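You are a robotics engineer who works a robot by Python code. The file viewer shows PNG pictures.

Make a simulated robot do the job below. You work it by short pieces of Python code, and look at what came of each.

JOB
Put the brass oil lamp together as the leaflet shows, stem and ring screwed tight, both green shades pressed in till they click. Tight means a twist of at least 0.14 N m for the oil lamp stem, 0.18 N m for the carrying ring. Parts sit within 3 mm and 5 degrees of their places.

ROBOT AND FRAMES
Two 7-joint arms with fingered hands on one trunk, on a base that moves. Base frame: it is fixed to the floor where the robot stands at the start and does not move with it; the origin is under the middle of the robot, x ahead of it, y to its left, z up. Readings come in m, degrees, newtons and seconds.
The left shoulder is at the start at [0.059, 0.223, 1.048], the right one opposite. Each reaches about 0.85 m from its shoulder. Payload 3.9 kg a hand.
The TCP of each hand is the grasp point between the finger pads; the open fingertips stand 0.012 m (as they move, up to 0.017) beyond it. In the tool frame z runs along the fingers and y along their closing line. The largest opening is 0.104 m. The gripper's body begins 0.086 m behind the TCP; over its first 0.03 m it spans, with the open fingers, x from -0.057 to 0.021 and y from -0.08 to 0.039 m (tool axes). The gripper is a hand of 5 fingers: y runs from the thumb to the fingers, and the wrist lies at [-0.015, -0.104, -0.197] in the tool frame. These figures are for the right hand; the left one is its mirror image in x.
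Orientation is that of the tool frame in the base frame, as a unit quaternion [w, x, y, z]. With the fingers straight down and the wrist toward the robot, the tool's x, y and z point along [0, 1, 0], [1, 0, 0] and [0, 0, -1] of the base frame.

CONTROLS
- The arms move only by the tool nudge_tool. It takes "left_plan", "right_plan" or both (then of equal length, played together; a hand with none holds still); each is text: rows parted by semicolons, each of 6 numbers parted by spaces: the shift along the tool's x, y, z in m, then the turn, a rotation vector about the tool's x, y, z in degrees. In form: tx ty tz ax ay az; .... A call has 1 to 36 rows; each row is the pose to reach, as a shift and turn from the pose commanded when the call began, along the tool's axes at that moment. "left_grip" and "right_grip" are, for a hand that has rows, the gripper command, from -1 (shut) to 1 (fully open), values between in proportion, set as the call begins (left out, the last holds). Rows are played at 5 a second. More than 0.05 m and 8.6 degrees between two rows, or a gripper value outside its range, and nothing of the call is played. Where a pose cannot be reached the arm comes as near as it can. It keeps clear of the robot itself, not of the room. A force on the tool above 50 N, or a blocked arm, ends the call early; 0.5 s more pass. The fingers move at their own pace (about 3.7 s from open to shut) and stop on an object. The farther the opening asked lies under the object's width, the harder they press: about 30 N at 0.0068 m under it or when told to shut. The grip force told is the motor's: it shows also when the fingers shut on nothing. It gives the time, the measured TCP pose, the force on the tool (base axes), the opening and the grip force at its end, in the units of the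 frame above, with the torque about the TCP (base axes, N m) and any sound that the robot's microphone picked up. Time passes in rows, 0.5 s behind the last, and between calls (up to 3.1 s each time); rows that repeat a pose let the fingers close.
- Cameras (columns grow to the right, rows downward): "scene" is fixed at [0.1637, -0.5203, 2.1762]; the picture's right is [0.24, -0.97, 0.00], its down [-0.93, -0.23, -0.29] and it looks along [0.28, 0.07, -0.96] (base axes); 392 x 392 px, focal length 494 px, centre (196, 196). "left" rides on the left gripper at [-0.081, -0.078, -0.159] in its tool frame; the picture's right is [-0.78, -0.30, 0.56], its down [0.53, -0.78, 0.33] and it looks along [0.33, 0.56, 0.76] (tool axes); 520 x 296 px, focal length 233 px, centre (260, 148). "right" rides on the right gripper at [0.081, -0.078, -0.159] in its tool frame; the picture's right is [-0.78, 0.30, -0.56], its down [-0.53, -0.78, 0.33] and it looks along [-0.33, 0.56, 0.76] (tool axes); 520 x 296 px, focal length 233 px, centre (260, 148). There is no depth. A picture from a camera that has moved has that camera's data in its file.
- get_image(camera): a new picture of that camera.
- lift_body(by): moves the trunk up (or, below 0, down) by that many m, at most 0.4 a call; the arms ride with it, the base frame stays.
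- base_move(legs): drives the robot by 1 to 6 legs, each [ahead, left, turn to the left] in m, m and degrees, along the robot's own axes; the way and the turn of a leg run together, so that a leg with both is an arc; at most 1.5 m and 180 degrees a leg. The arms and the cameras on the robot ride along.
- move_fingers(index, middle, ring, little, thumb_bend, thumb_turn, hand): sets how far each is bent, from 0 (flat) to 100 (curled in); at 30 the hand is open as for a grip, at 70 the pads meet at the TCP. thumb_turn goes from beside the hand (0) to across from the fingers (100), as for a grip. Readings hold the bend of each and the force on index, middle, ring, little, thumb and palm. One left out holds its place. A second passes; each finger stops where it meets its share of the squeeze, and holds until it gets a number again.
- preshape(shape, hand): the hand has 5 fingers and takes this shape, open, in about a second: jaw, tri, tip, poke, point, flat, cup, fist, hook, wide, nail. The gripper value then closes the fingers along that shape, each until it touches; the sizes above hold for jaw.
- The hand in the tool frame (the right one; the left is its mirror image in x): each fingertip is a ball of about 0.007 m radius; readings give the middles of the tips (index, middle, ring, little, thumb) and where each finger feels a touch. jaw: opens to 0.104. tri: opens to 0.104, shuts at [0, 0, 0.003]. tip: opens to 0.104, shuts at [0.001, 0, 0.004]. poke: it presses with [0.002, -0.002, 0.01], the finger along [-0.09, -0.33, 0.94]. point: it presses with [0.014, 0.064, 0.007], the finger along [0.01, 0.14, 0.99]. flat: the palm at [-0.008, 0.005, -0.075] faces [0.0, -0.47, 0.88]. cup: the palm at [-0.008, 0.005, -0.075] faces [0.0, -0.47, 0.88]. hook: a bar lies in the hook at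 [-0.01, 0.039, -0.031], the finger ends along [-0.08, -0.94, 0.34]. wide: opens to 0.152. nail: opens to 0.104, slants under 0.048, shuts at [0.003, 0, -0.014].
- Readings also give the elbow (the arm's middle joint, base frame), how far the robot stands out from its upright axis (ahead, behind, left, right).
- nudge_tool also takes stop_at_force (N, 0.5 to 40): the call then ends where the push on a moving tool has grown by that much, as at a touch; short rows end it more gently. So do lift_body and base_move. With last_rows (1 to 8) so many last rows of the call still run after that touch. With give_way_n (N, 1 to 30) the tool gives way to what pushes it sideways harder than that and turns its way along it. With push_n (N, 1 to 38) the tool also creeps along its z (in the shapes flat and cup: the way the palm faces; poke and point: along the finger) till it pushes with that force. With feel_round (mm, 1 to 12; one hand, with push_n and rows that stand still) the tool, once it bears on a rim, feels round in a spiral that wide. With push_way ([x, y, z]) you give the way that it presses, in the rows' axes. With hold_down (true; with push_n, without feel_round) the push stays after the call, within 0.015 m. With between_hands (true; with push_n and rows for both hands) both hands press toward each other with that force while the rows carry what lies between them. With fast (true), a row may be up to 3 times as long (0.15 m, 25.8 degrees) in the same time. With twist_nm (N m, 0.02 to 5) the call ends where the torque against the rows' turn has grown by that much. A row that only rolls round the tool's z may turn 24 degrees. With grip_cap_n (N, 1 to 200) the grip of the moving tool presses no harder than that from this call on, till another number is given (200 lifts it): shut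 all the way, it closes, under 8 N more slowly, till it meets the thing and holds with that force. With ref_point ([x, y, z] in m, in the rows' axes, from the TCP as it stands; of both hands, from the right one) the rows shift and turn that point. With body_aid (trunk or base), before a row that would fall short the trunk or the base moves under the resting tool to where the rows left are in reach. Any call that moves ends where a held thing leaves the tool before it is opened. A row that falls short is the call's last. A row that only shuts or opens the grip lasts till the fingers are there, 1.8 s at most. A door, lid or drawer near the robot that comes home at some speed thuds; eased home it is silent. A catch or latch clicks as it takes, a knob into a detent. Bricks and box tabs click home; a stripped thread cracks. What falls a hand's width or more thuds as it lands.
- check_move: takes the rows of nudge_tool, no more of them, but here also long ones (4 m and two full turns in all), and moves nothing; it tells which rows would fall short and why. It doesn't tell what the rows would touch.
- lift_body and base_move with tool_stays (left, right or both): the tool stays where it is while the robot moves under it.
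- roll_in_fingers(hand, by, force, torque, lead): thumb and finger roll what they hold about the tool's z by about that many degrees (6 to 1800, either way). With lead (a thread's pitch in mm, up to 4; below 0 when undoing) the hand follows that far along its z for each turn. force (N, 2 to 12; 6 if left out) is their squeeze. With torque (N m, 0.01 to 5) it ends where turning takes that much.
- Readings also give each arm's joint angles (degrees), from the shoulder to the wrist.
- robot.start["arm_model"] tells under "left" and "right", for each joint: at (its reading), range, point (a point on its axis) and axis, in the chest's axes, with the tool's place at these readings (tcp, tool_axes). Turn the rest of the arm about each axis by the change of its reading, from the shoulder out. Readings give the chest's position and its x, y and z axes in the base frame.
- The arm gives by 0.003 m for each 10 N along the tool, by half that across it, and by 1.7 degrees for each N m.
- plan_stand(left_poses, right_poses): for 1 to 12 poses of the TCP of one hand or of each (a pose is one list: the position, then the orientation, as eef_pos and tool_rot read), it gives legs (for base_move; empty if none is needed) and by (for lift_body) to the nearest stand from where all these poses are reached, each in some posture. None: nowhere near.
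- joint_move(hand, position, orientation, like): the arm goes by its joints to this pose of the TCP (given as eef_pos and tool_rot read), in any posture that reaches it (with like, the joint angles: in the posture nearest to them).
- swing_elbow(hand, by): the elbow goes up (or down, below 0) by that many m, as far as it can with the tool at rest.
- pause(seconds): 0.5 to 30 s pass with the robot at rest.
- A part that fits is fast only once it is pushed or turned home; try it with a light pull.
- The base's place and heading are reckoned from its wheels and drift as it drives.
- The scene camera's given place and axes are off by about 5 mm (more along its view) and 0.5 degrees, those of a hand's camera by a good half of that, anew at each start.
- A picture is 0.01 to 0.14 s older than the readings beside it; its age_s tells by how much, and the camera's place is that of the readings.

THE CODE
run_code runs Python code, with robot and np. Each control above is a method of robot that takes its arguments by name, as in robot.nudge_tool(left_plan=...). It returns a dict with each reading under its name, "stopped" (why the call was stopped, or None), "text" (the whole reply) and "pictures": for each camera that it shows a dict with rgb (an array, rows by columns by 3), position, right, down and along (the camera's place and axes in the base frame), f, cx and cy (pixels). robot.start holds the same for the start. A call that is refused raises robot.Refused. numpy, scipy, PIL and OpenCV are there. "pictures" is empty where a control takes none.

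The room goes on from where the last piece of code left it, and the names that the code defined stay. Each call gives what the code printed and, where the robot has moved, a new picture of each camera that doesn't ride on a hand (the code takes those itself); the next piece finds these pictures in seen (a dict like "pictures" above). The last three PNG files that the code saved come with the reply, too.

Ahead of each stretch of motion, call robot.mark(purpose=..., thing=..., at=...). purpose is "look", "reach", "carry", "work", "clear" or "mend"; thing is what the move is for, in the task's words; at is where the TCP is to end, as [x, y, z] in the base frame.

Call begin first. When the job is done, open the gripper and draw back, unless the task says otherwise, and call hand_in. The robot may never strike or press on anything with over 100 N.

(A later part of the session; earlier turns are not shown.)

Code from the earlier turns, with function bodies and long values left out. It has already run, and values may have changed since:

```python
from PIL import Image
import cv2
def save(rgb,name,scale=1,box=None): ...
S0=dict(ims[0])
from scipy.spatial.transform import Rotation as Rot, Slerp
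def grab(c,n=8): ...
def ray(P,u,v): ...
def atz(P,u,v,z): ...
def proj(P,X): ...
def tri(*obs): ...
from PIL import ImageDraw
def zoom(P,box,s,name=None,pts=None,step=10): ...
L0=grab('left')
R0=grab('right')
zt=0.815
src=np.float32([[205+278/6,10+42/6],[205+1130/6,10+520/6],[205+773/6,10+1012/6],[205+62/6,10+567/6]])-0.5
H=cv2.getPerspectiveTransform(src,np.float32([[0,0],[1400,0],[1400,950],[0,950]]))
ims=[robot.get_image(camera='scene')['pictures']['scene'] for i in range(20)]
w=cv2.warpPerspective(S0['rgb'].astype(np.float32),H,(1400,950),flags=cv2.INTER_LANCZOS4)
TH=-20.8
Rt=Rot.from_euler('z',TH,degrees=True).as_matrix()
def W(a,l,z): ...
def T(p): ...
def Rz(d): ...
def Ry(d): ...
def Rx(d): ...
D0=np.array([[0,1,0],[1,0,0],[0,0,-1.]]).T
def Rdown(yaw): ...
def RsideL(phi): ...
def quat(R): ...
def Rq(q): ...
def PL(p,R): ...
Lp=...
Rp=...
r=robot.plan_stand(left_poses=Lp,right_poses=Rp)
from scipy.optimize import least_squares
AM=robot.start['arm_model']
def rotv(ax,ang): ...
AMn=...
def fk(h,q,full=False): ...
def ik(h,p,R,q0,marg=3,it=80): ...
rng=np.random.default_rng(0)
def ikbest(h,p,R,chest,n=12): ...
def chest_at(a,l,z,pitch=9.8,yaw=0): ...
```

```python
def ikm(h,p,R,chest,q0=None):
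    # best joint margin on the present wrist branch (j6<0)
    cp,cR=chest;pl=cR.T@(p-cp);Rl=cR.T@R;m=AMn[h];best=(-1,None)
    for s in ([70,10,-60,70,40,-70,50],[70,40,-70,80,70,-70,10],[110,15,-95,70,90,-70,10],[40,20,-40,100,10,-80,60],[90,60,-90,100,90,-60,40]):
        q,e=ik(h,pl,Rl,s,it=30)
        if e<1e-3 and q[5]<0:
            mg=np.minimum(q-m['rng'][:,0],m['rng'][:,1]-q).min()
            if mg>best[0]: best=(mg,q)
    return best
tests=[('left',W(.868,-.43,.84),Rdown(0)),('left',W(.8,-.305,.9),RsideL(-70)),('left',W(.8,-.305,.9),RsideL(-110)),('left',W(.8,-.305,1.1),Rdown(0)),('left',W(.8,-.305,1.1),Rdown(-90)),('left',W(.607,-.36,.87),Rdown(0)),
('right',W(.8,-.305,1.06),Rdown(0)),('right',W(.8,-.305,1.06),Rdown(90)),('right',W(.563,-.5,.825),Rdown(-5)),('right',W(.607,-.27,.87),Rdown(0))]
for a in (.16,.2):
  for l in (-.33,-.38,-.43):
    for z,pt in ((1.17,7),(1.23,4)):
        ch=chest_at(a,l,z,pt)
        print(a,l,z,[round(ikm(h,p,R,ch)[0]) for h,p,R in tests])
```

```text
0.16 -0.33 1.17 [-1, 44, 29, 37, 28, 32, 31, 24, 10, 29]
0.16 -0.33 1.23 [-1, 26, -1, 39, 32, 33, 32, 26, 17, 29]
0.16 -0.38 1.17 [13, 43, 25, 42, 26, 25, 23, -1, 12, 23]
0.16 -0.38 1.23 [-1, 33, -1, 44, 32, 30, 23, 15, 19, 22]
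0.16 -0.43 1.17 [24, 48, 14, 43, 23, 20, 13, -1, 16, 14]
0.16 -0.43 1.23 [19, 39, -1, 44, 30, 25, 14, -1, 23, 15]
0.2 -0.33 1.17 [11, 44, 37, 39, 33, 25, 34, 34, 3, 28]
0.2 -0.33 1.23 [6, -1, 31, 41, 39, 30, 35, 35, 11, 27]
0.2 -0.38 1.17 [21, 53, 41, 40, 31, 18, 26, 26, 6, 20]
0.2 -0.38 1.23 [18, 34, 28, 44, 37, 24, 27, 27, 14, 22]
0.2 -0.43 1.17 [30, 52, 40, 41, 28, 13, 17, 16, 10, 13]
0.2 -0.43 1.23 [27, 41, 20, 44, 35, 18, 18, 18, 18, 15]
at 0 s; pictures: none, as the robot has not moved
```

```python
robot.mark(purpose='reach',thing='oil lamp stem',at=[float(x) for x in W(.70,-.44,1.20)])
r=robot.lift_body(by=0.15);print(r['text'])
L1=grab('left');R1=grab('right')
d=W(.195,-.39,0);th=np.radians(TH);v=Rz(-TH/2)@d/(np.sin(th/2)/(th/2))
r=robot.base_move(legs=[[float(v[0]),float(v[1]),TH]]);print(r['text'])
last=r
L2=grab('left');R2=grab('right');S2=grab('scene')
save(np.vstack([L2['rgb'],R2['rgb']]),'h.png',2)
```

```text
t: 2.5
left_eef_pos: [0.5021, -0.0505, 1.1997]
left_tool_rot: [-0.004, 0.707, 0.707, -0.001]
left_contact_force: [-0.3, -0.6, 0.4]
left_torque: [0.02, -0.03, 0.0]
left_gripper_width: 0.1036
left_grasp_force: 0.1
left_shape: jaw
left_bend: [30.0, 30.0, 30.0, 30.0, 30.0, 97.0]
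left_finger forces: [0.1, 0.0, 0.0, 0.0, 0.0, 0.0]
left_fingertips: [[-0.0066, 0.0582, 0.0031], [0.0113, 0.0588, 0.0037], [0.0283, 0.0599, -0.0004], [0.0434, 0.0572, -0.0183], [0.0003, -0.0585, 0.0019]]
left_joint angles: [90.0, -1.0, -51.5, 83.3, 42.6, -115.2, 59.4]
left_elbow: [0.3425, 0.201, 1.2165]
right_eef_pos: [0.3263, -0.3925, 1.2781]
right_tool_rot: [0.001, 0.707, 0.707, 0.0]
right_contact_force: [-0.3, -0.1, -0.3]
right_torque: [0.02, 0.03, 0.02]
right_gripper_width: 0.1037
right_grasp_force: 0.0
right_shape: jaw
right_bend: [30.0, 30.0, 30.0, 30.0, 30.0, 97.0]
right_finger forces: [0.1, 0.1, 0.0, 0.0, 0.0, 0.0]
right_fingertips: [[0.0061, 0.0583, 0.0038], [-0.0106, 0.0588, 0.0043], [-0.0288, 0.0589, -0.0002], [-0.0431, 0.0573, -0.0188], [-0.0006, -0.0595, 0.0027]]
right_joint angles: [23.5, 111.1, 17.6, 112.8, 109.5, -83.9, 27.6]
right_elbow: [-0.0127, -0.5252, 1.3305]
trunk travel left (down, up): [-0.323, 0.068]
robot x, y, heading: [0.0009, -0.0015, 0.0]
stands out: [0.578, 0.353, 0.285, 0.606]
chest position: [-0.0233, -0.0031, 1.2091]
chest axes: [[0.9998, 0.0001, -0.0189], [0.0, 1.0, 0.0024], [0.0189, -0.0024, 0.9998]]
t: 6.1
left_eef_pos: [0.4922, -0.6706, 1.2028]
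left_tool_rot: [-0.001, 0.825, 0.566, -0.001]
left_contact_force: [1.0, 0.4, -0.1]
left_torque: [0.01, -0.02, -0.01]
left_gripper_width: 0.1036
left_grasp_force: 0.0
left_shape: jaw
left_bend: [30.0, 30.0, 30.0, 30.0, 30.0, 97.0]
left_finger forces: [0.1, 0.1, 0.1, 0.1, 0.1, 0.0]
left_fingertips: [[-0.0066, 0.0582, 0.0031], [0.0113, 0.0588, 0.0037], [0.0283, 0.0599, -0.0004], [0.0434, 0.0572, -0.0183], [0.0003, -0.0585, 0.0019]]
left_joint angles: [90.0, -0.8, -51.5, 83.6, 42.5, -115.1, 59.6]
left_elbow: [0.4388, -0.3766, 1.2173]
right_eef_pos: [0.2057, -0.9258, 1.2786]
right_tool_rot: [0.001, 0.826, 0.564, 0.001]
right_contact_force: [-0.1, 0.7, -0.3]
right_torque: [0.02, 0.04, 0.01]
right_gripper_width: 0.1037
right_grasp_force: 0.0
right_shape: jaw
right_bend: [30.0, 30.0, 30.0, 30.0, 30.0, 97.0]
right_finger forces: [0.0, 0.1, 0.0, 0.0, 0.0, 0.0]
right_fingertips: [[0.0061, 0.0583, 0.0038], [-0.0106, 0.0588, 0.0043], [-0.0288, 0.0589, -0.0002], [-0.0431, 0.0573, -0.0188], [-0.0006, -0.0595, 0.0027]]
right_joint angles: [23.5, 111.3, 17.7, 112.8, 109.6, -83.9, 27.7]
right_elbow: [-0.16, -0.9268, 1.3307]
trunk travel left (down, up): [-0.323, 0.068]
robot x, y, heading: [0.0425, -0.4406, -21.2]
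stands out: [0.577, 0.353, 0.285, 0.606]
chest position: [0.0188, -0.4361, 1.2101]
chest axes: [[0.9321, -0.3617, -0.0186], [0.3618, 0.9323, 0.0023], [0.0165, -0.0089, 0.9998]]
at 6 s; pictures: scene, h.png
```

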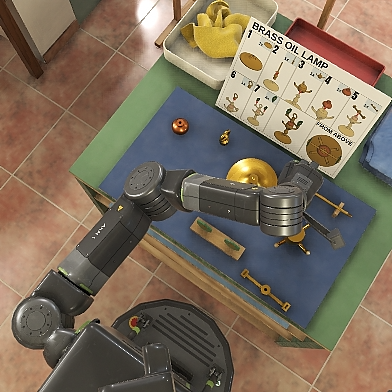

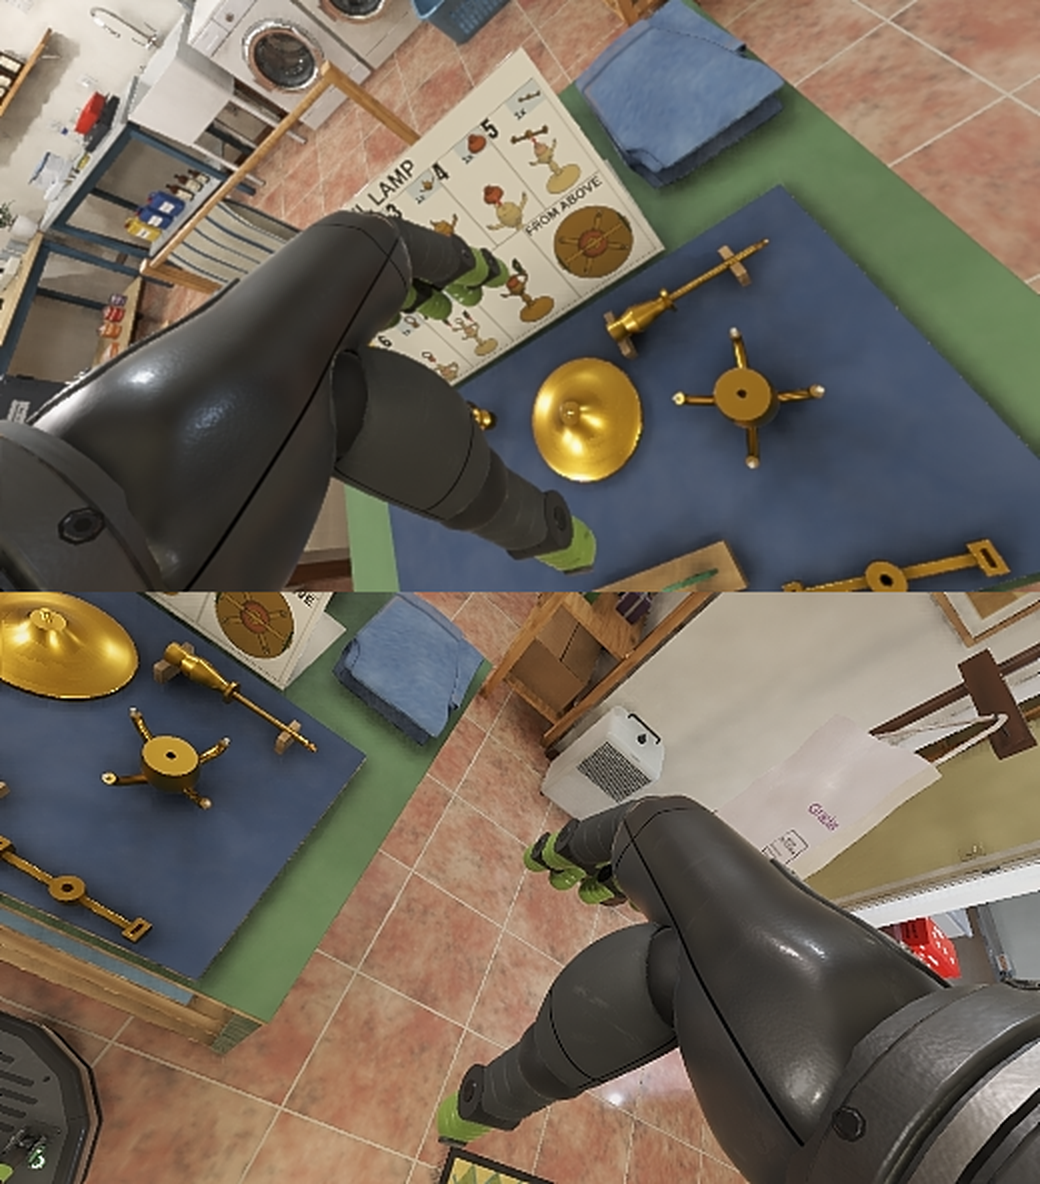

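```python
zoom(L2,(255,85,420,245),7,'a.png')
zoom(R2,(0,0,190,120),7,'b.png')
a=zoom(R2,(0,115,145,225),7);b=zoom(L2,(375,255,520,296),7)
im=Image.new('RGB',(a.width,a.height+b.height));im.paste(a,(0,0));im.paste(b,(0,a.height));im.save('c.png')
```

```text
at 6 s; pictures: a.png, b.png, c.png
```

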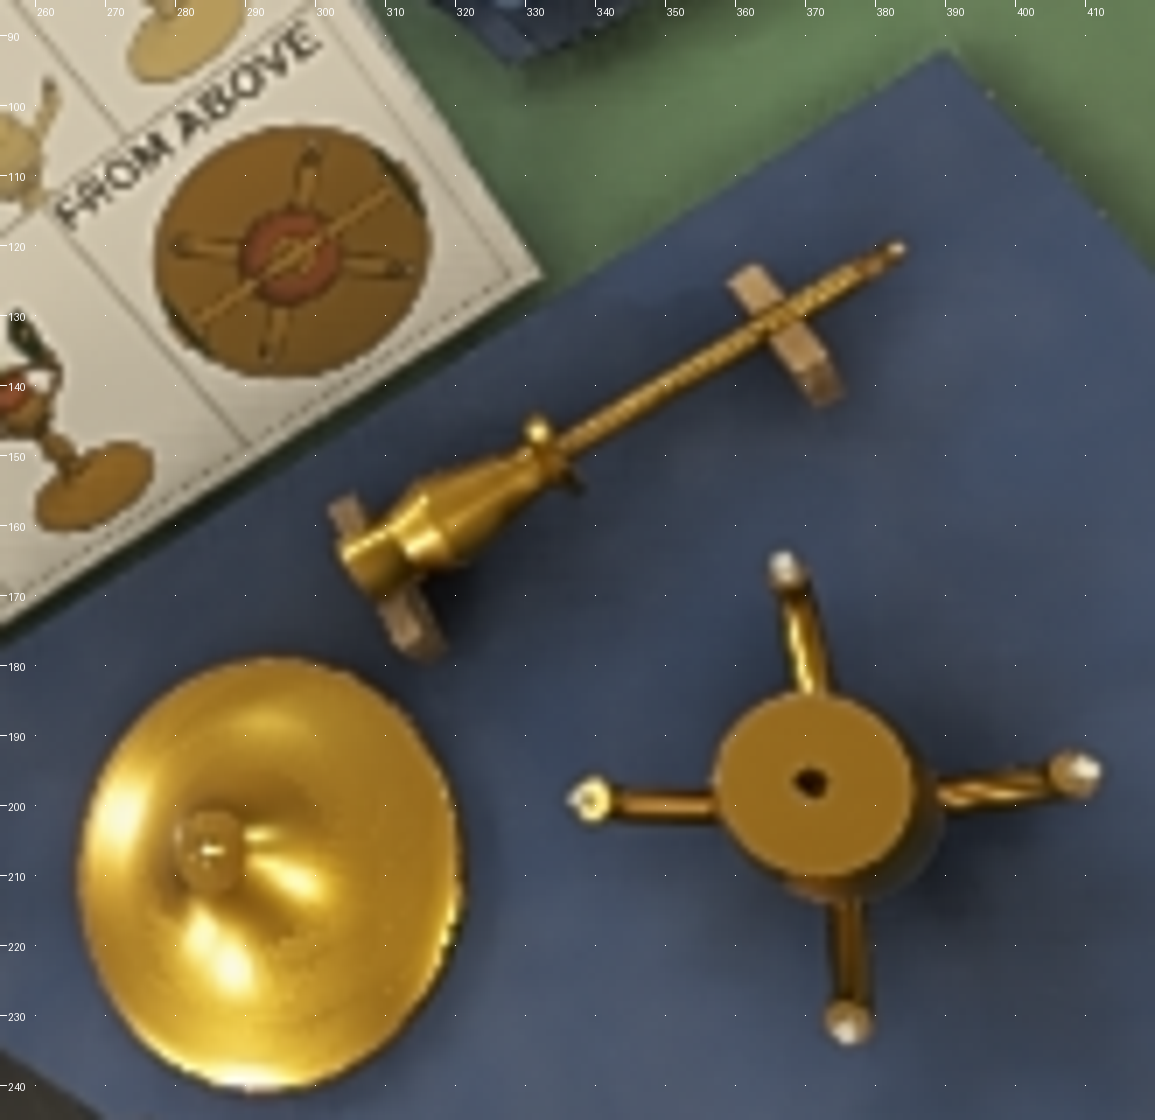

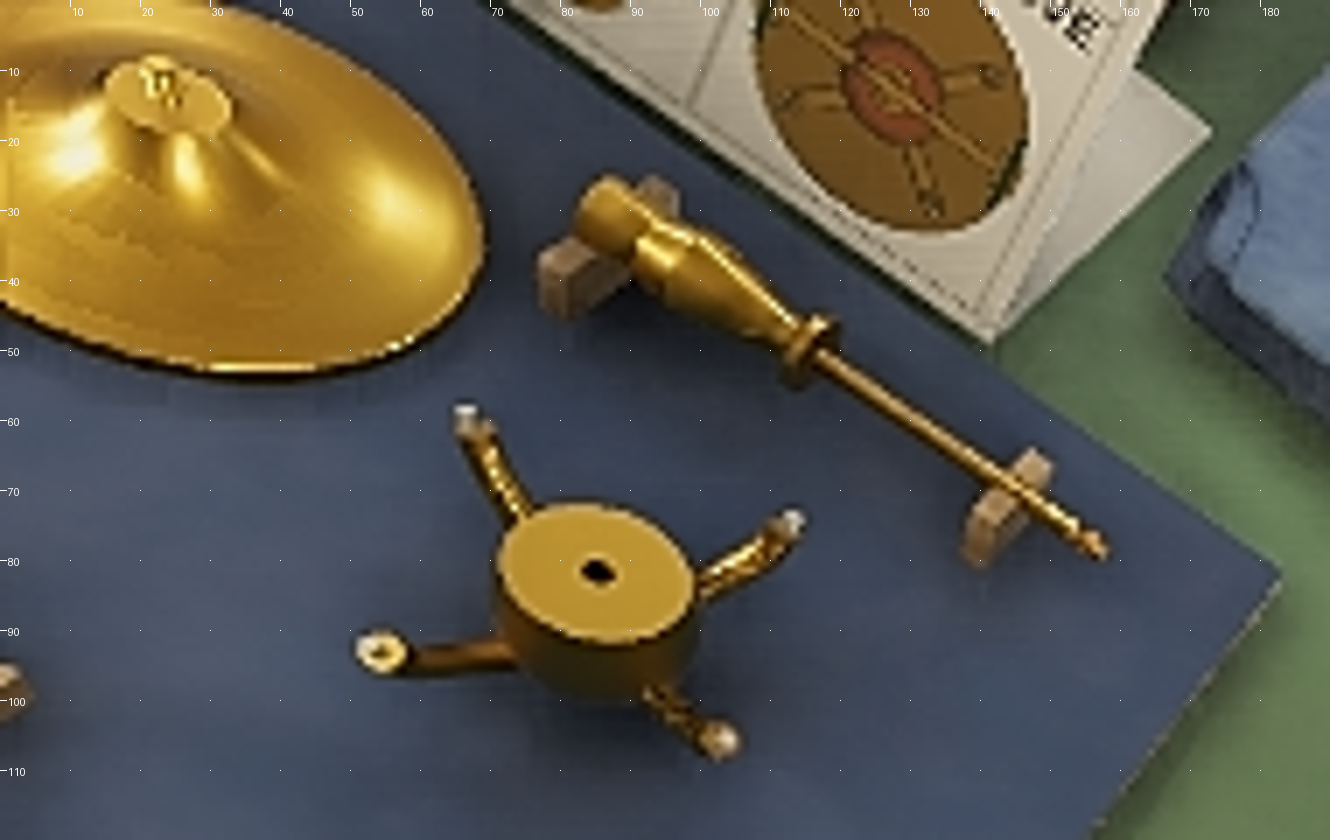

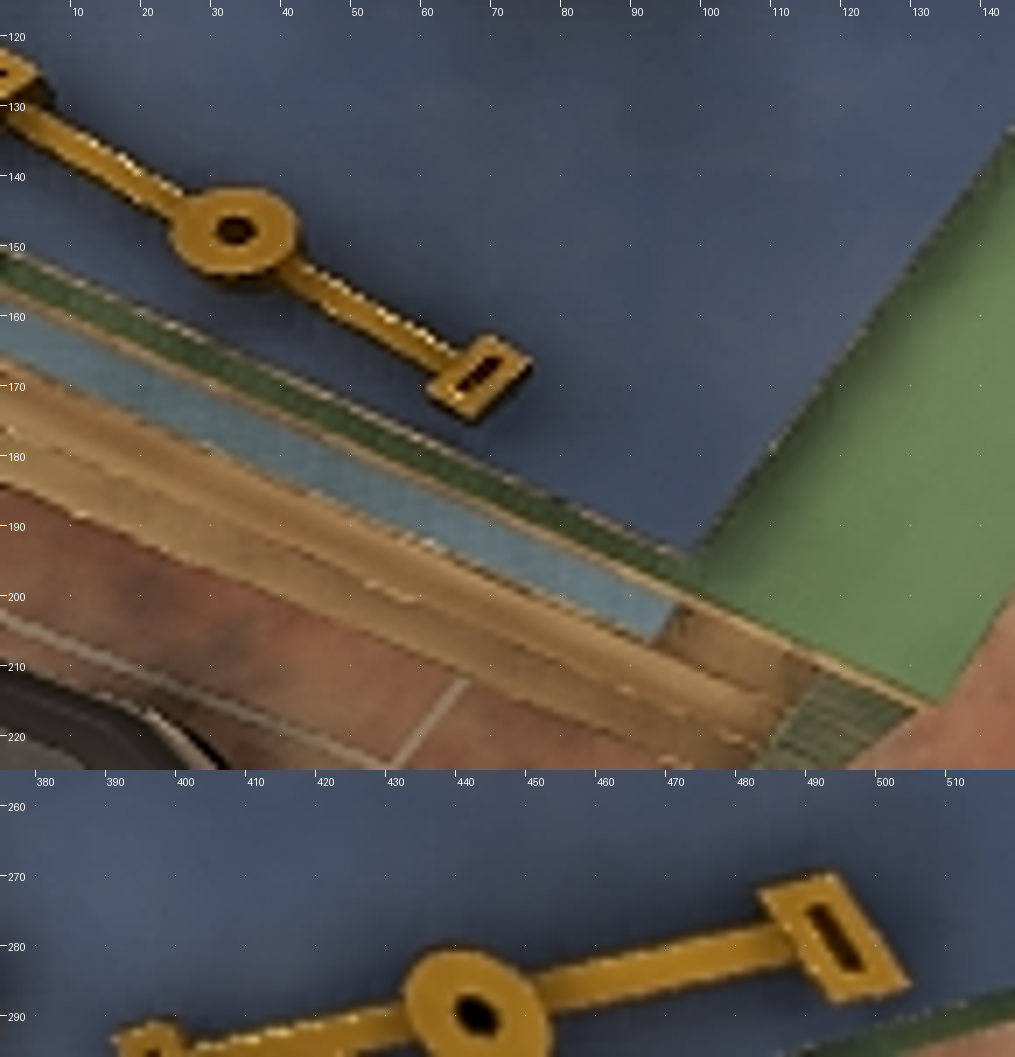

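```python
VIEWS={'S0':(S0,'scene',0),'L0':(L0,'left',0),'R0':(R0,'right',0),'L2':(L2,'left',1),'R2':(R2,'right',1)}
OBS={}
def ob(view,box0,s,**kw):
    for k,(x,y) in kw.items(): OBS.setdefault(k,{})[view]=(box0[0]+x/s,box0[1]+y/s)
ob('L2',(255,85),7,m3=(943,48),font=(811,782),w1=(578,799),w2=(782,563),w3=(1090,770),w4=(846,1031),tipB=(905,245),lf2=(545,277),boss=(211,851),collar=(553,455))
ob('R2',(0,0),7,m3=(1283,574),font=(597,571),w1=(465,411),w2=(794,519),w3=(724,738),tipB=(1108,555),lf2=(991,344),boss=(167,100),collar=(809,350))
ob('R2',(0,115),7,bar=(235,230),slotB=(479,376),m4=(692,555))
ob('L2',(375,255-110),7,bar=(477,1015),slotB=(835,937))
ob('S0',(210,145),7,font=(598,614),w2=(733,533),w3=(690,757),w4=(460,703),tipB=(996,501),lf2=(866,238),collar=(732,336))
ob('S0',(175,200),8,bar=(724,715),slotB=(890,854),slotA=(560,584),blk1=(184,130),blk2=(119,220),blk3=(568,389),blk4=(501,484))
ob('S0',(0,0),3,m1=(297,562),m2=(531,261),m3=(1129,631),m4=(917,987))
ob('S0',(165,110),14,lid=(211,176))
ob('R0',(200,30),5,lid=(158,136),bar=(437,1177),slotB=(513,1297),blk1=(149,650),blk2=(84,703),m2=(151,4))
ob('R0',(0,-296),2,m1=(209,747))
ob('L0',(0,0),2,m1=(794,362),lid=(823,5))
CAL=np.zeros(21)
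def corr(P,cam,epoch=1,c=None):
    c=CAL if c is None else c
    k={'left':0,'right':6,'scene':12}[cam]
    Rc=np.array([P['right'],P['down'],P['along']]).T
    pos=np.array(P['position'])+Rc@c[k:k+3];Rc=Rc@Rot.from_rotvec(c[k+3:k+6]).as_matrix()
    if epoch==0 or cam=='scene':
        Q=Rz(np.degrees(c[20]));o=np.array([.04,-.44,0]);pos=Q@(pos-o)+o+np.array([c[18],c[19],0]);Rc=Q@Rc
    Q=dict(P);Q.update(position=pos,right=Rc[:,0],down=Rc[:,1],along=Rc[:,2]);return Q
def V(n): return corr(*VIEWS[n])
SIG=np.r_[[.003]*3,[.005]*3,[.003]*3,[.005]*3,.005,.005,.01,[.009]*3,.01,.01,.015]
PTS={}
EXTRA=[]
def ba(verbose=True):
    global CAL
    names=[k for k in OBS if len(OBS[k])>1]
    X0=[tri(*[(V(v),*uv) for v,uv in OBS[k].items()])[0] for k in names]
    def res(x,det=False):
        c=x[:21];X=x[21:].reshape(-1,3);Vs={v:corr(*VIEWS[v],c=c) for v in VIEWS};out=[c/SIG];dd={}
        for k,Xi in zip(names,X):
            for v,uv in OBS[k].items():
                e=proj(Vs[v],Xi)-uv;out.append(e/0.4);dd.setdefault(k,[]).append((v,round(float(np.linalg.norm(e)),1)))
        zs=np.array([Xi[2] for k,Xi in zip(names,X) if k in('m1','m2','m3','m4')]);out.append((zs-zs.mean())/.0005)
        for f in EXTRA: out.append(f(c,dict(zip(names,X))))
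        return dd if det else np.concatenate(out)
    s=least_squares(res,np.r_[CAL,np.ravel(X0)],loss='soft_l1',f_scale=2,x_scale=0.003)
    CAL=s.x[:21];dd=res(s.x,True);cov=np.linalg.inv(s.jac.T@s.jac);sd=np.sqrt(np.diag(cov))
    for i,k in enumerate(names):
        PTS[k]=s.x[21+3*i:24+3*i]
        if verbose is True or (verbose and k in verbose): print(k,T(PTS[k]),(sd[21+3*i:24+3*i]*1000).round(1),dd[k])
    print('cal',CAL)
ba()
```

```text
m3 [ 0.941  -0.6593  0.8093] [4.7 3.4 5.2] [('L2', 0.4), ('R2', 0.2), ('S0', 0.2)]
font [ 0.7358 -0.4982  0.8645] [3.9 3.1 5.8] [('L2', 0.1), ('R2', 0.0), ('S0', 0.1)]
w1 [ 0.7624 -0.4388  0.8609] [4.4 3.3 6.4] [('L2', 0.0), ('R2', 0.0)]
w2 [ 0.7953 -0.5248  0.8601] [4.3 3.  6. ] [('L2', 0.2), ('R2', 0.1), ('S0', 0.2)]
w3 [ 0.708  -0.5574  0.8634] [3.6 2.9 5.7] [('L2', 0.3), ('R2', 0.1), ('S0', 0.5)]
w4 [ 0.6767 -0.4719  0.8614] [3.7 3.2 8.5] [('L2', 0.1), ('S0', 0.1)]
tipB [ 0.8691 -0.6061  0.8461] [4.7 3.2 6.4] [('L2', 0.2), ('R2', 0.2), ('S0', 0.4)]
lf2 [ 0.9565 -0.5109  0.8032] [5.7 3.4 7. ] [('L2', 0.2), ('R2', 0.2), ('S0', 0.1)]
boss [ 0.8087 -0.3155  0.8477] [6.  4.3 7.9] [('L2', 0.1), ('R2', 0.1)]
collar [ 0.8703 -0.4838  0.8459] [5.  3.2 6.3] [('L2', 0.2), ('R2', 0.1), ('S0', 0.3)]
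bar [ 0.5657 -0.5133  0.8356] [3.2 3.1 5. ] [('R2', 0.1), ('L2', 0.0), ('S0', 0.2), ('R0', 0.1)]
slotB [ 0.5589 -0.5832  0.8291] [3.2 2.9 5.1] [('R2', 0.2), ('L2', 0.1), ('S0', 0.2), ('R0', 0.1)]
m4 [ 0.5416 -0.6587  0.8093] [3.1 2.9 5.2] [('R2', 0.2), ('S0', 0.2)]
blk1 [ 0.6315 -0.2487  0.8312] [4.1 4.2 5.8] [('S0', 0.2), ('R0', 0.1)]
blk2 [ 0.5932 -0.2472  0.8224] [4.  4.3 6.1] [('S0', 0.3), ('R0', 0.2)]
m1 [0.5455 0.0418 0.8091] [4.4 6.  5.1] [('S0', 0.1), ('R0', 0.5), ('L0', 0.3)]
m2 [0.9429 0.0417 0.8093] [6.6 5.8 5.1] [('S0', 0.2), ('R0', 0.3)]
lid [ 0.8346 -0.0456  0.8468] [5.3 5.2 4.6] [('S0', 0.2), ('R0', 0.1), ('L0', 0.1)]
cal [ 0.0025 -0.0007  0.0025  0.0001 -0.0056 -0.001  -0.0004 -0.0016 -0.0039 -0.0082 -0.004  -0.0007  0.002   0.002  -0.0033  0.0005  0.0018 -0.0042  0.0006
 -0.0045 -0.0072]
at 6 s; pictures: none, as the robot has not moved
```

```python
def ortho(P,o,ex,ey,xr,yr,res=0.0002,name=None,tick=0.01):
    xs=np.arange(xr[0],xr[1],res);ys=np.arange(yr[1],yr[0],-res)
    G=np.array(o)+xs[None,:,None]*np.array(ex)+ys[:,None,None]*np.array(ey)
    uv=(proj(P,G)-0.5).astype(np.float32)
    im=cv2.remap(P['rgb'].astype(np.float32),uv[...,0],uv[...,1],cv2.INTER_CUBIC)
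    im=Image.fromarray(np.clip(im,0,255).astype(np.uint8));d=ImageDraw.Draw(im)
    X=np.arange(np.ceil(xr[0]/tick),xr[1]/tick)*tick;Y=np.arange(np.ceil(yr[0]/tick),yr[1]/tick)*tick
    for x in X:
        u=(x-xr[0])/res;d.text((u+2,2),'%d'%round(x*1000),fill='white')
        for y in Y:
            v=(yr[1]-y)/res;d.line([(u-2,v),(u+2,v)],fill='cyan');d.line([(u,v-2),(u,v+2)],fill='cyan')
    for y in Y: d.text((2,(yr[1]-y)/res+2),'%d'%round(y*1000),fill='white')
    if name: im.save(name)
    return im
def stack(ims,name,horiz=False):
    if horiz:
        im=Image.new('RGB',(sum(i.width+4 for i in ims),max(i.height for i in ims)));x=0
        for i in ims: im.paste(i,(x,0));x+=i.width+4
    else:
        im=Image.new('RGB',(max(i.width for i in ims),sum(i.height+4 for i in ims)));y=0
        for i in ims: im.paste(i,(0,y));y+=i.height+4
    im.save(name)
def unit(v): return np.array(v)/np.linalg.norm(v)
ax=unit(PTS['tipB']-PTS['collar']);ims=[]
for v in ('L2','R2','S0'):
    P=V(v);ey=unit(np.cross(P['position']-PTS['collar'],ax))
    ims.append(ortho(P,PTS['collar'],ax,ey,(-.095,.135),(-.03,.03)))
stack(ims,'a.png')
UP=np.array([0,0,1.])
def side(P,c,zr,w=.08,res=.0003):
    o=np.array([c[0],c[1],0]);ex=unit(np.cross(o-P['position'],UP));return ortho(P,o,ex,UP,(-w,w),zr,res)
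def cur(h,r=None):
    r=r or last;return np.array(r[h+'_eef_pos']),Rq(r[h+'_tool_rot'])
ims=[]
for h,v in (('left','L2'),('right','R2')):
    p,R=cur(h);P=V(v);pts=[]
    for f in last[h+'_fingertips']:
        c=p+R@np.array(f);d=unit(c-P['position']);e1=unit(np.cross(d,P['down']));e2=np.cross(d,e1)
        pts+=[c+.007*(np.cos(t)*e1+np.sin(t)*e2) for t in np.linspace(0,6.28,24)]
    ims.append(zoom(P,(195,110,325,296),5,pts=pts))
stack(ims,'b.png',True)
```

```text
at 6 s; pictures: a.png, b.png
```

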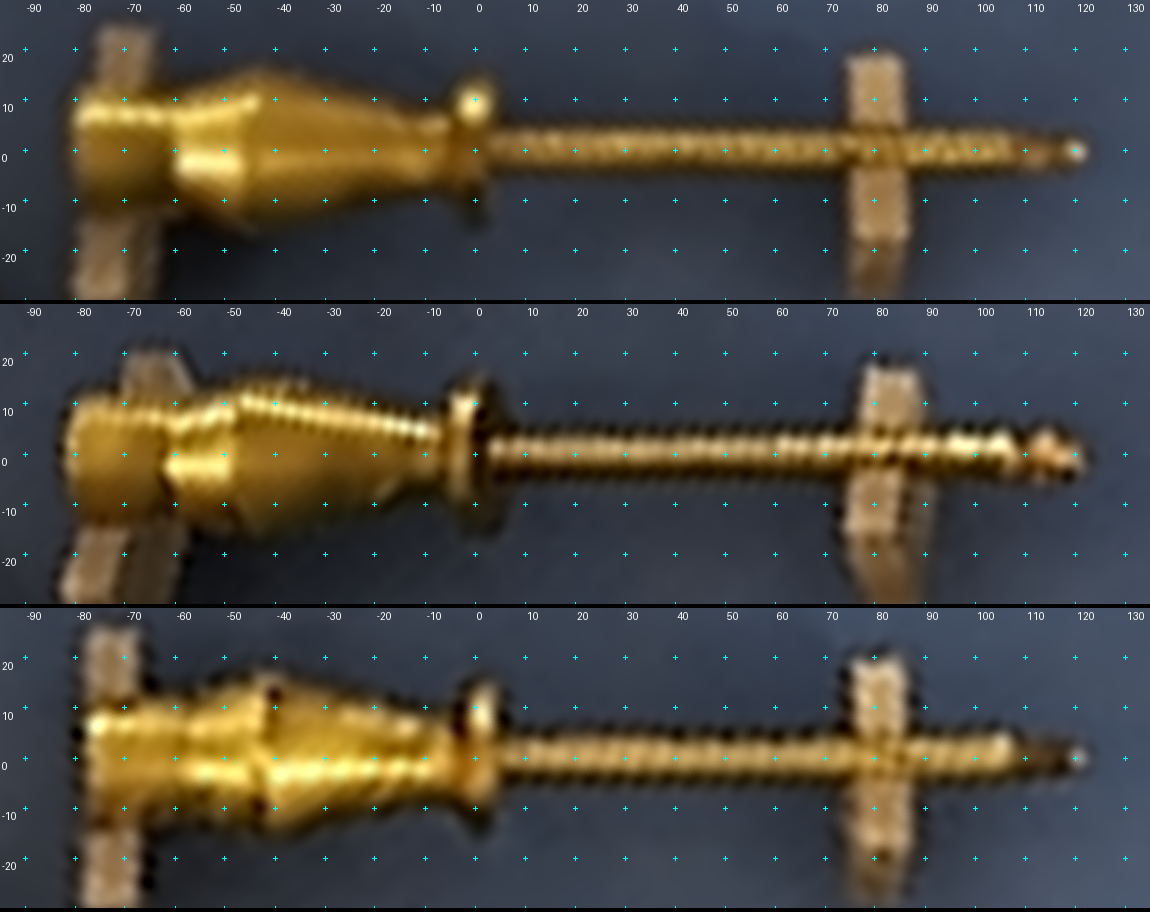

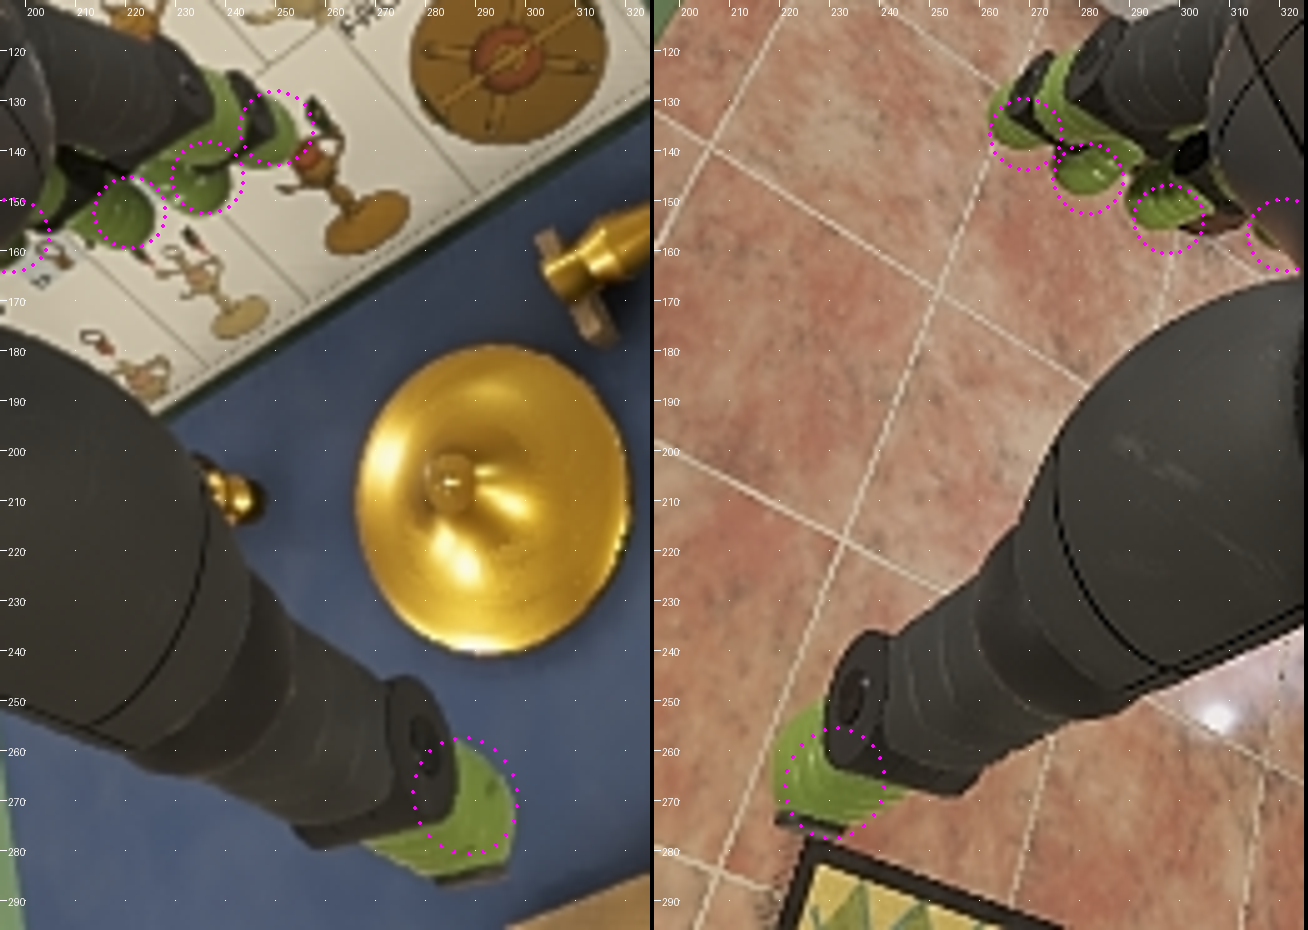

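```python
def path(start,wps,n=None,v=0.035,w=6.5,smooth=True):
    P=[start]+list(wps)
    seg=[max(np.linalg.norm(b[0]-a[0])/v,np.degrees(Rot.from_matrix(b[1]@a[1].T).magnitude())/w,1e-6) for a,b in zip(P,P[1:])]
    s=np.r_[0,np.cumsum(seg)]
    if n is None: n=int(np.ceil(s[-1]))+(1 if s[-1]>1 else 0)
    wt=np.ones(n)
    if n>2: wt[0]=wt[-1]=.5
    ts=np.clip(np.cumsum(wt)/wt.sum()*s[-1],0,s[-1])
    ps=np.array([np.interp(ts,s,[q[0][i] for q in P]) for i in range(3)]).T
    Rs=Slerp(s,Rot.from_matrix([q[1] for q in P]))(ts).as_matrix()
    if smooth and n>4 and len(wps)>1:
        ps[1:-1]=.25*ps[:-2]+.5*ps[1:-1]+.25*ps[2:]
    return list(zip(ps,Rs))
def rows(start,poses):
    p0,R0=start
    return '; '.join(' '.join('%.5f'%x for x in np.r_[R0.T@(p-p0),np.degrees(Rot.from_matrix(R0.T@R).as_rotvec())]) for p,R in poses)
CMD={}
def cmd(h):
    p,R=cur(h)
    if h in CMD and np.linalg.norm(CMD[h][0]-p)<.004 and np.degrees(Rot.from_matrix(CMD[h][1]@R.T).magnitude())<1.5: return CMD[h]
    return p,R
def show(r,hs=('left','right')):
    print('t',r['t'],'stopped:',r['stopped'],'chest',T(r['chest position']))
    known=set(robot.start.keys())
    for k in r:
        if k not in known: print('  ',k,':',r[k])
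    for ln in r['text'].split('\n'):
        if ln.split(':')[0] not in r: print('  >>',ln)
    for h in hs:
        p,R=cur(h,r)
        print(h,T(p),'F',T(r[h+'_contact_force']).round(1),'M',T(r[h+'_torque']).round(2),'w',r[h+'_gripper_width'],'gf',r[h+'_grasp_force'],r[h+'_finger forces'],'q',r[h+'_joint angles'])
        if h in CMD: print('    off cmd mm',(T(p-CMD[h][0])*1000).round(1),'deg',T(np.degrees(Rot.from_matrix(R@CMD[h][1].T).as_rotvec())).round(1))
def plan(left=None,right=None,v=0.035,w=6.5,hold=0,n=None):
    hs={h:x for h,x in (('left',left),('right',right)) if x is not None}
    n=n or max(len(path(cmd(h),x,v=v,w=w)) for h,x in hs.items())
    ps={h:path(cmd(h),x,n,v,w) for h,x in hs.items()}
    return {h+'_plan':rows(cmd(h),p+[p[-1]]*hold) for h,p in ps.items()},{h:p[-1] for h,p in ps.items()}
def check(**k):
    a,e=plan(**k);r=robot.check_move(**a);print([x.count(';')+1 for x in a.values()],r['text'])
def go(left=None,right=None,v=0.035,w=6.5,hold=0,n=None,**kw):
    global last
    a,e=plan(left,right,v,w,hold,n)
    last=robot.nudge_tool(**a,**kw);CMD.update(e);show(last,list(e))
    if last['stopped'] or 'push_n' in kw or 'give_way_n' in kw:
        for h in e: CMD.pop(h)
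    return last
def gv(w): return float(np.clip(w/.104*2-1,-1,1))
def mark(purpose,thing,p): robot.mark(purpose=purpose,thing=thing,at=[float(x) for x in p])
def Rpick(pitch,beta): return Rt@Ry(-pitch)@Rx(beta)@D0
G=PTS['collar']-ax*.030
for pitch,beta in ((15,8),(20,8),(20,12),(25,10)):
    R=Rpick(pitch,beta);print(pitch,beta,T(R[:,2]))
    check(left=[(G-R[:,2]*.07,R),(G,R)])
```

```text
15 8 [ 0.2563  0.1392 -0.9565]
[13] every row is in reach
left fingertips at the last pose, as now bent (base frame): [[0.704, -0.759, 0.858], [0.711, -0.743, 0.859], [0.716, -0.728, 0.866], [0.713, -0.713, 0.885], [0.601, -0.713, 0.829]]
20 8 [ 0.3387  0.1392 -0.9305]
[13] every row is in reach
left fingertips at the last pose, as now bent (base frame): [[0.703, -0.758, 0.863], [0.71, -0.743, 0.864], [0.714, -0.727, 0.871], [0.709, -0.712, 0.889], [0.602, -0.713, 0.824]]
20 12 [ 0.3345  0.2079 -0.9192]
[13] every row is in reach
left fingertips at the last pose, as now bent (base frame): [[0.703, -0.758, 0.862], [0.71, -0.742, 0.865], [0.714, -0.727, 0.872], [0.708, -0.713, 0.892], [0.602, -0.713, 0.824]]
25 10 [ 0.4162  0.1736 -0.8925]
[13] every row is in reach
left fingertips at the last pose, as now bent (base frame): [[0.702, -0.758, 0.867], [0.708, -0.742, 0.87], [0.712, -0.726, 0.876], [0.705, -0.711, 0.894], [0.604, -0.714, 0.82]]
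at 6 s; pictures: scene
```

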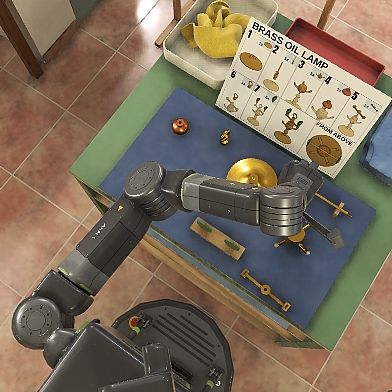

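```python
Rg=Rpick(18,8)
mark('reach','oil lamp stem',G)
last=robot.preshape(shape='tri',hand='left')
go(left=[(G-Rg[:,2]*.12,Rg),(G-Rg[:,2]*.05,Rg)],left_grip=gv(.056))
print(last['left_fingertips'])
L3=grab('left');R3=grab('right');VIEWS['L3']=(L3,'left',1)
zoom(V('L3'),(0,0,520,296),2,'a.png',pts=list(PTS.values()),step=20)
zoom(V('L3'),(230,40,420,200),7,'b.png',pts=list(PTS.values()))
zoom(V('L3'),(330,150,520,296),7,'c.png',pts=list(PTS.values()))
```

```text
t 10.7 stopped: None chest [ 0.1728 -0.401   1.2099]
   left joints allow a turn about the tool's z of : [80.0, -30.0]
left [ 0.8555 -0.4612  0.8953] F [-0.3  0.6 -0.9] M [ 0.02 -0.02 -0.01] w 0.0562 gf 0.0 [0.0, 0.0, 0.1, 0.0, 0.0, 0.0] q [72.7, -4.9, -89.3, 51.8, 17.9, -64.4, 75.1]
    off cmd mm [ 0.3 -0.4  2.3] deg [-0.2 -0.2 -0.4]
[[-0.0087, 0.0351, 0.0036], [0.0093, 0.0354, 0.0039], [0.0254, -0.0068, -0.0554], [0.0371, -0.0076, -0.062], [-0.001, -0.0361, 0.0023]]
at 11 s; pictures: scene, a.png, b.png, c.png
```

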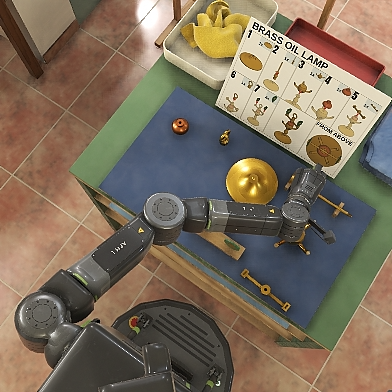

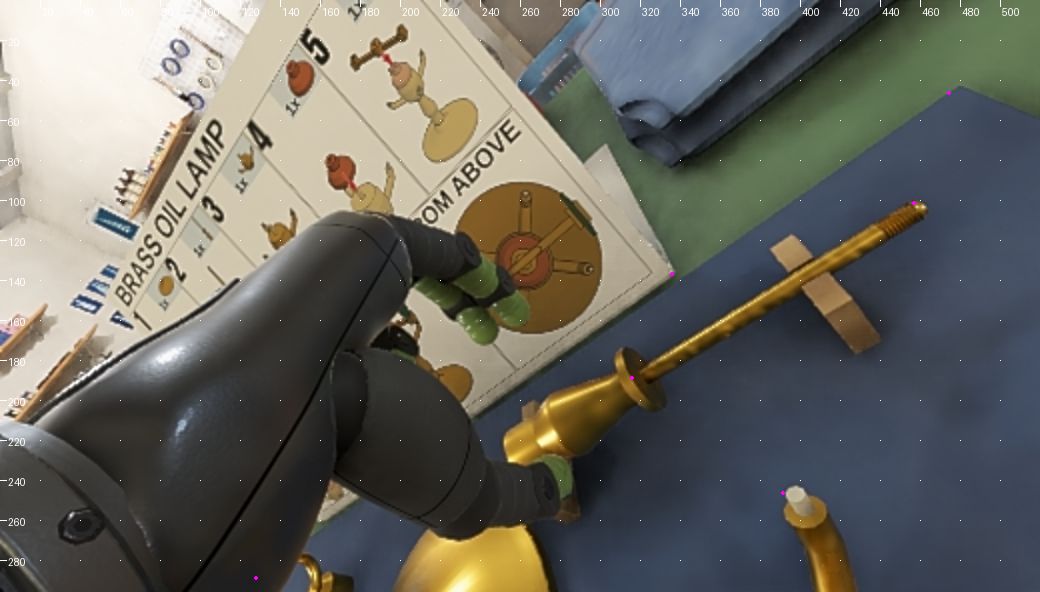

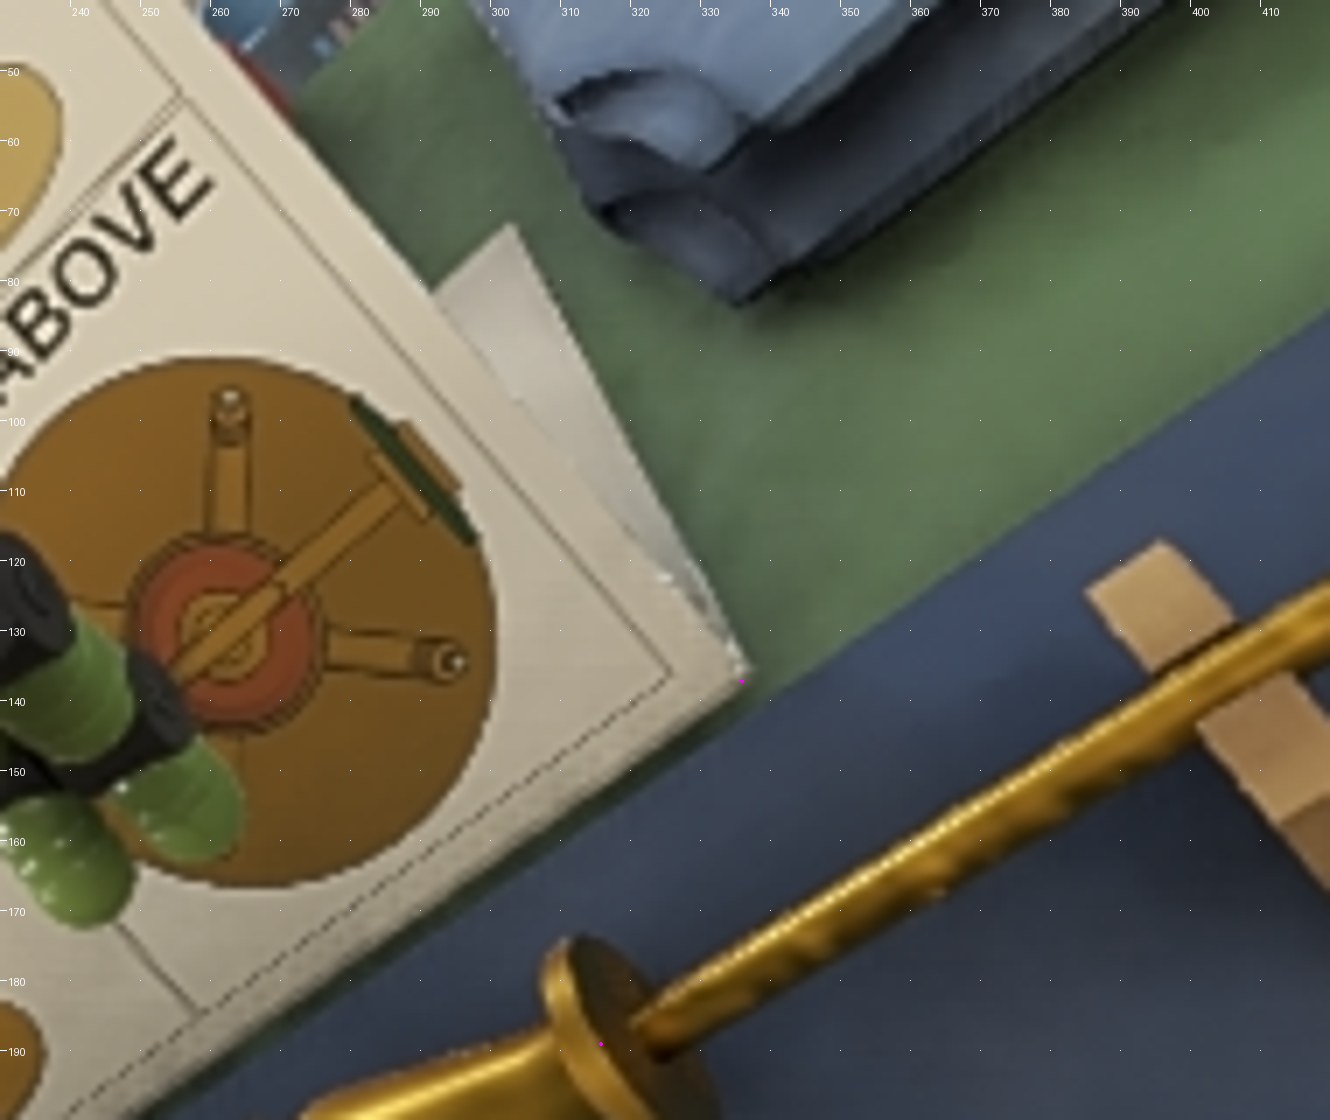

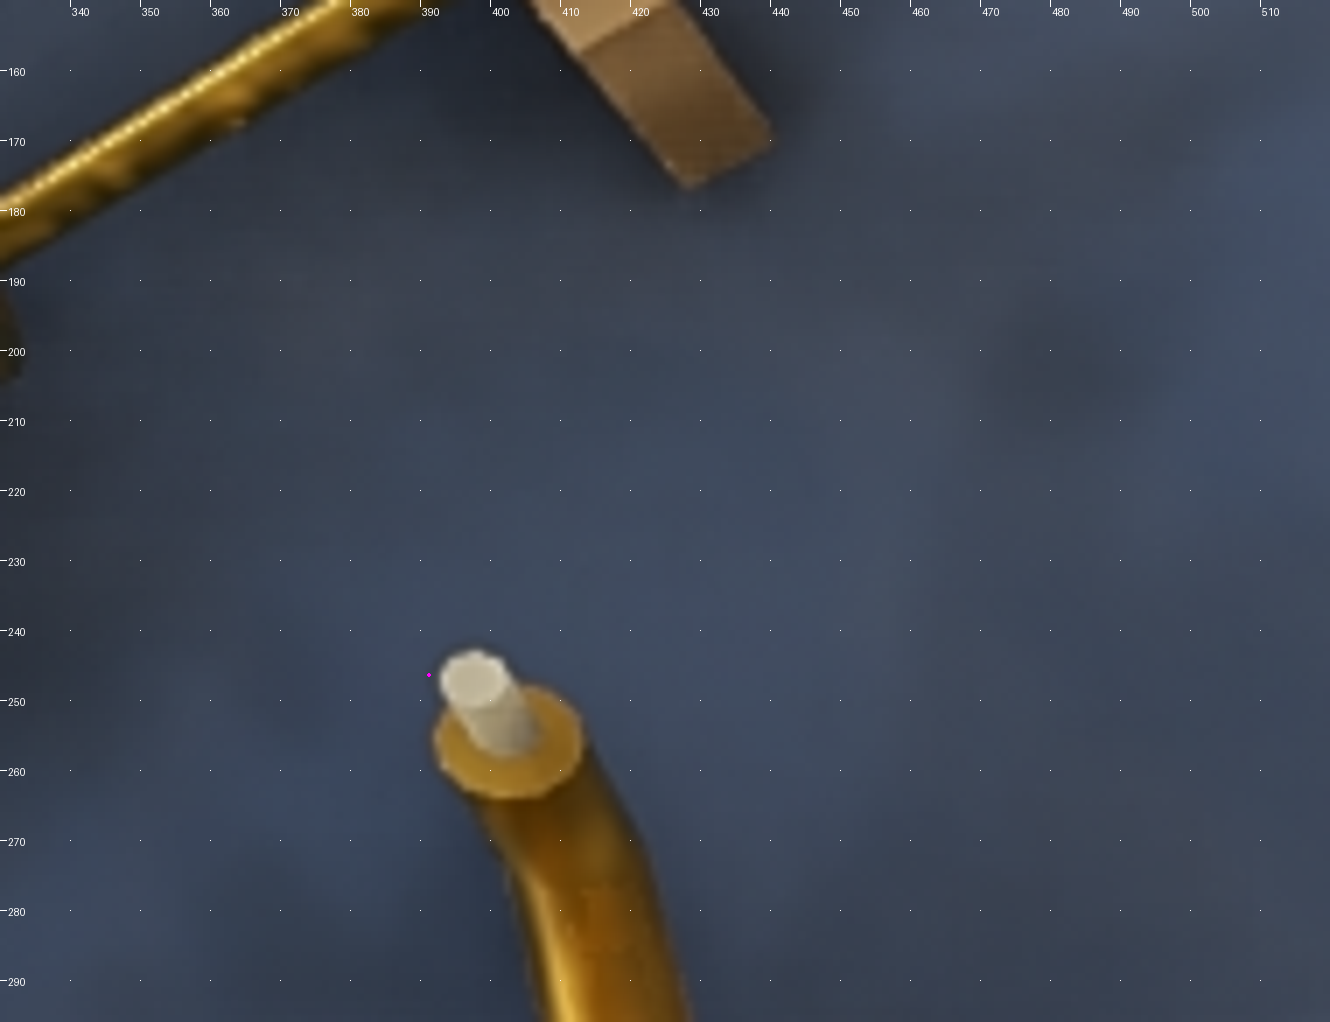

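```python
ob('L3',(230,40),7,lf2=(752,670),collar=(630,1042),lfc=(224,637),lfs=(513,222))
ob('L3',(330,150),7,w2=(474,679))
ob('L2',(255,85),7,lfc=(292,256))
ob('R2',(0,0),7,lfc=(892,86),lfs=(1213,131))
stack([zoom(V('L3'),(420,30,500,130),9),zoom(V('L3'),(240,160,340,260),9)],'a.png',True)
print(R3['position']-R2['position'])
```

```text
[ 0.0002 -0.0003 -0.0002]
at 11 s; pictures: a.png
```

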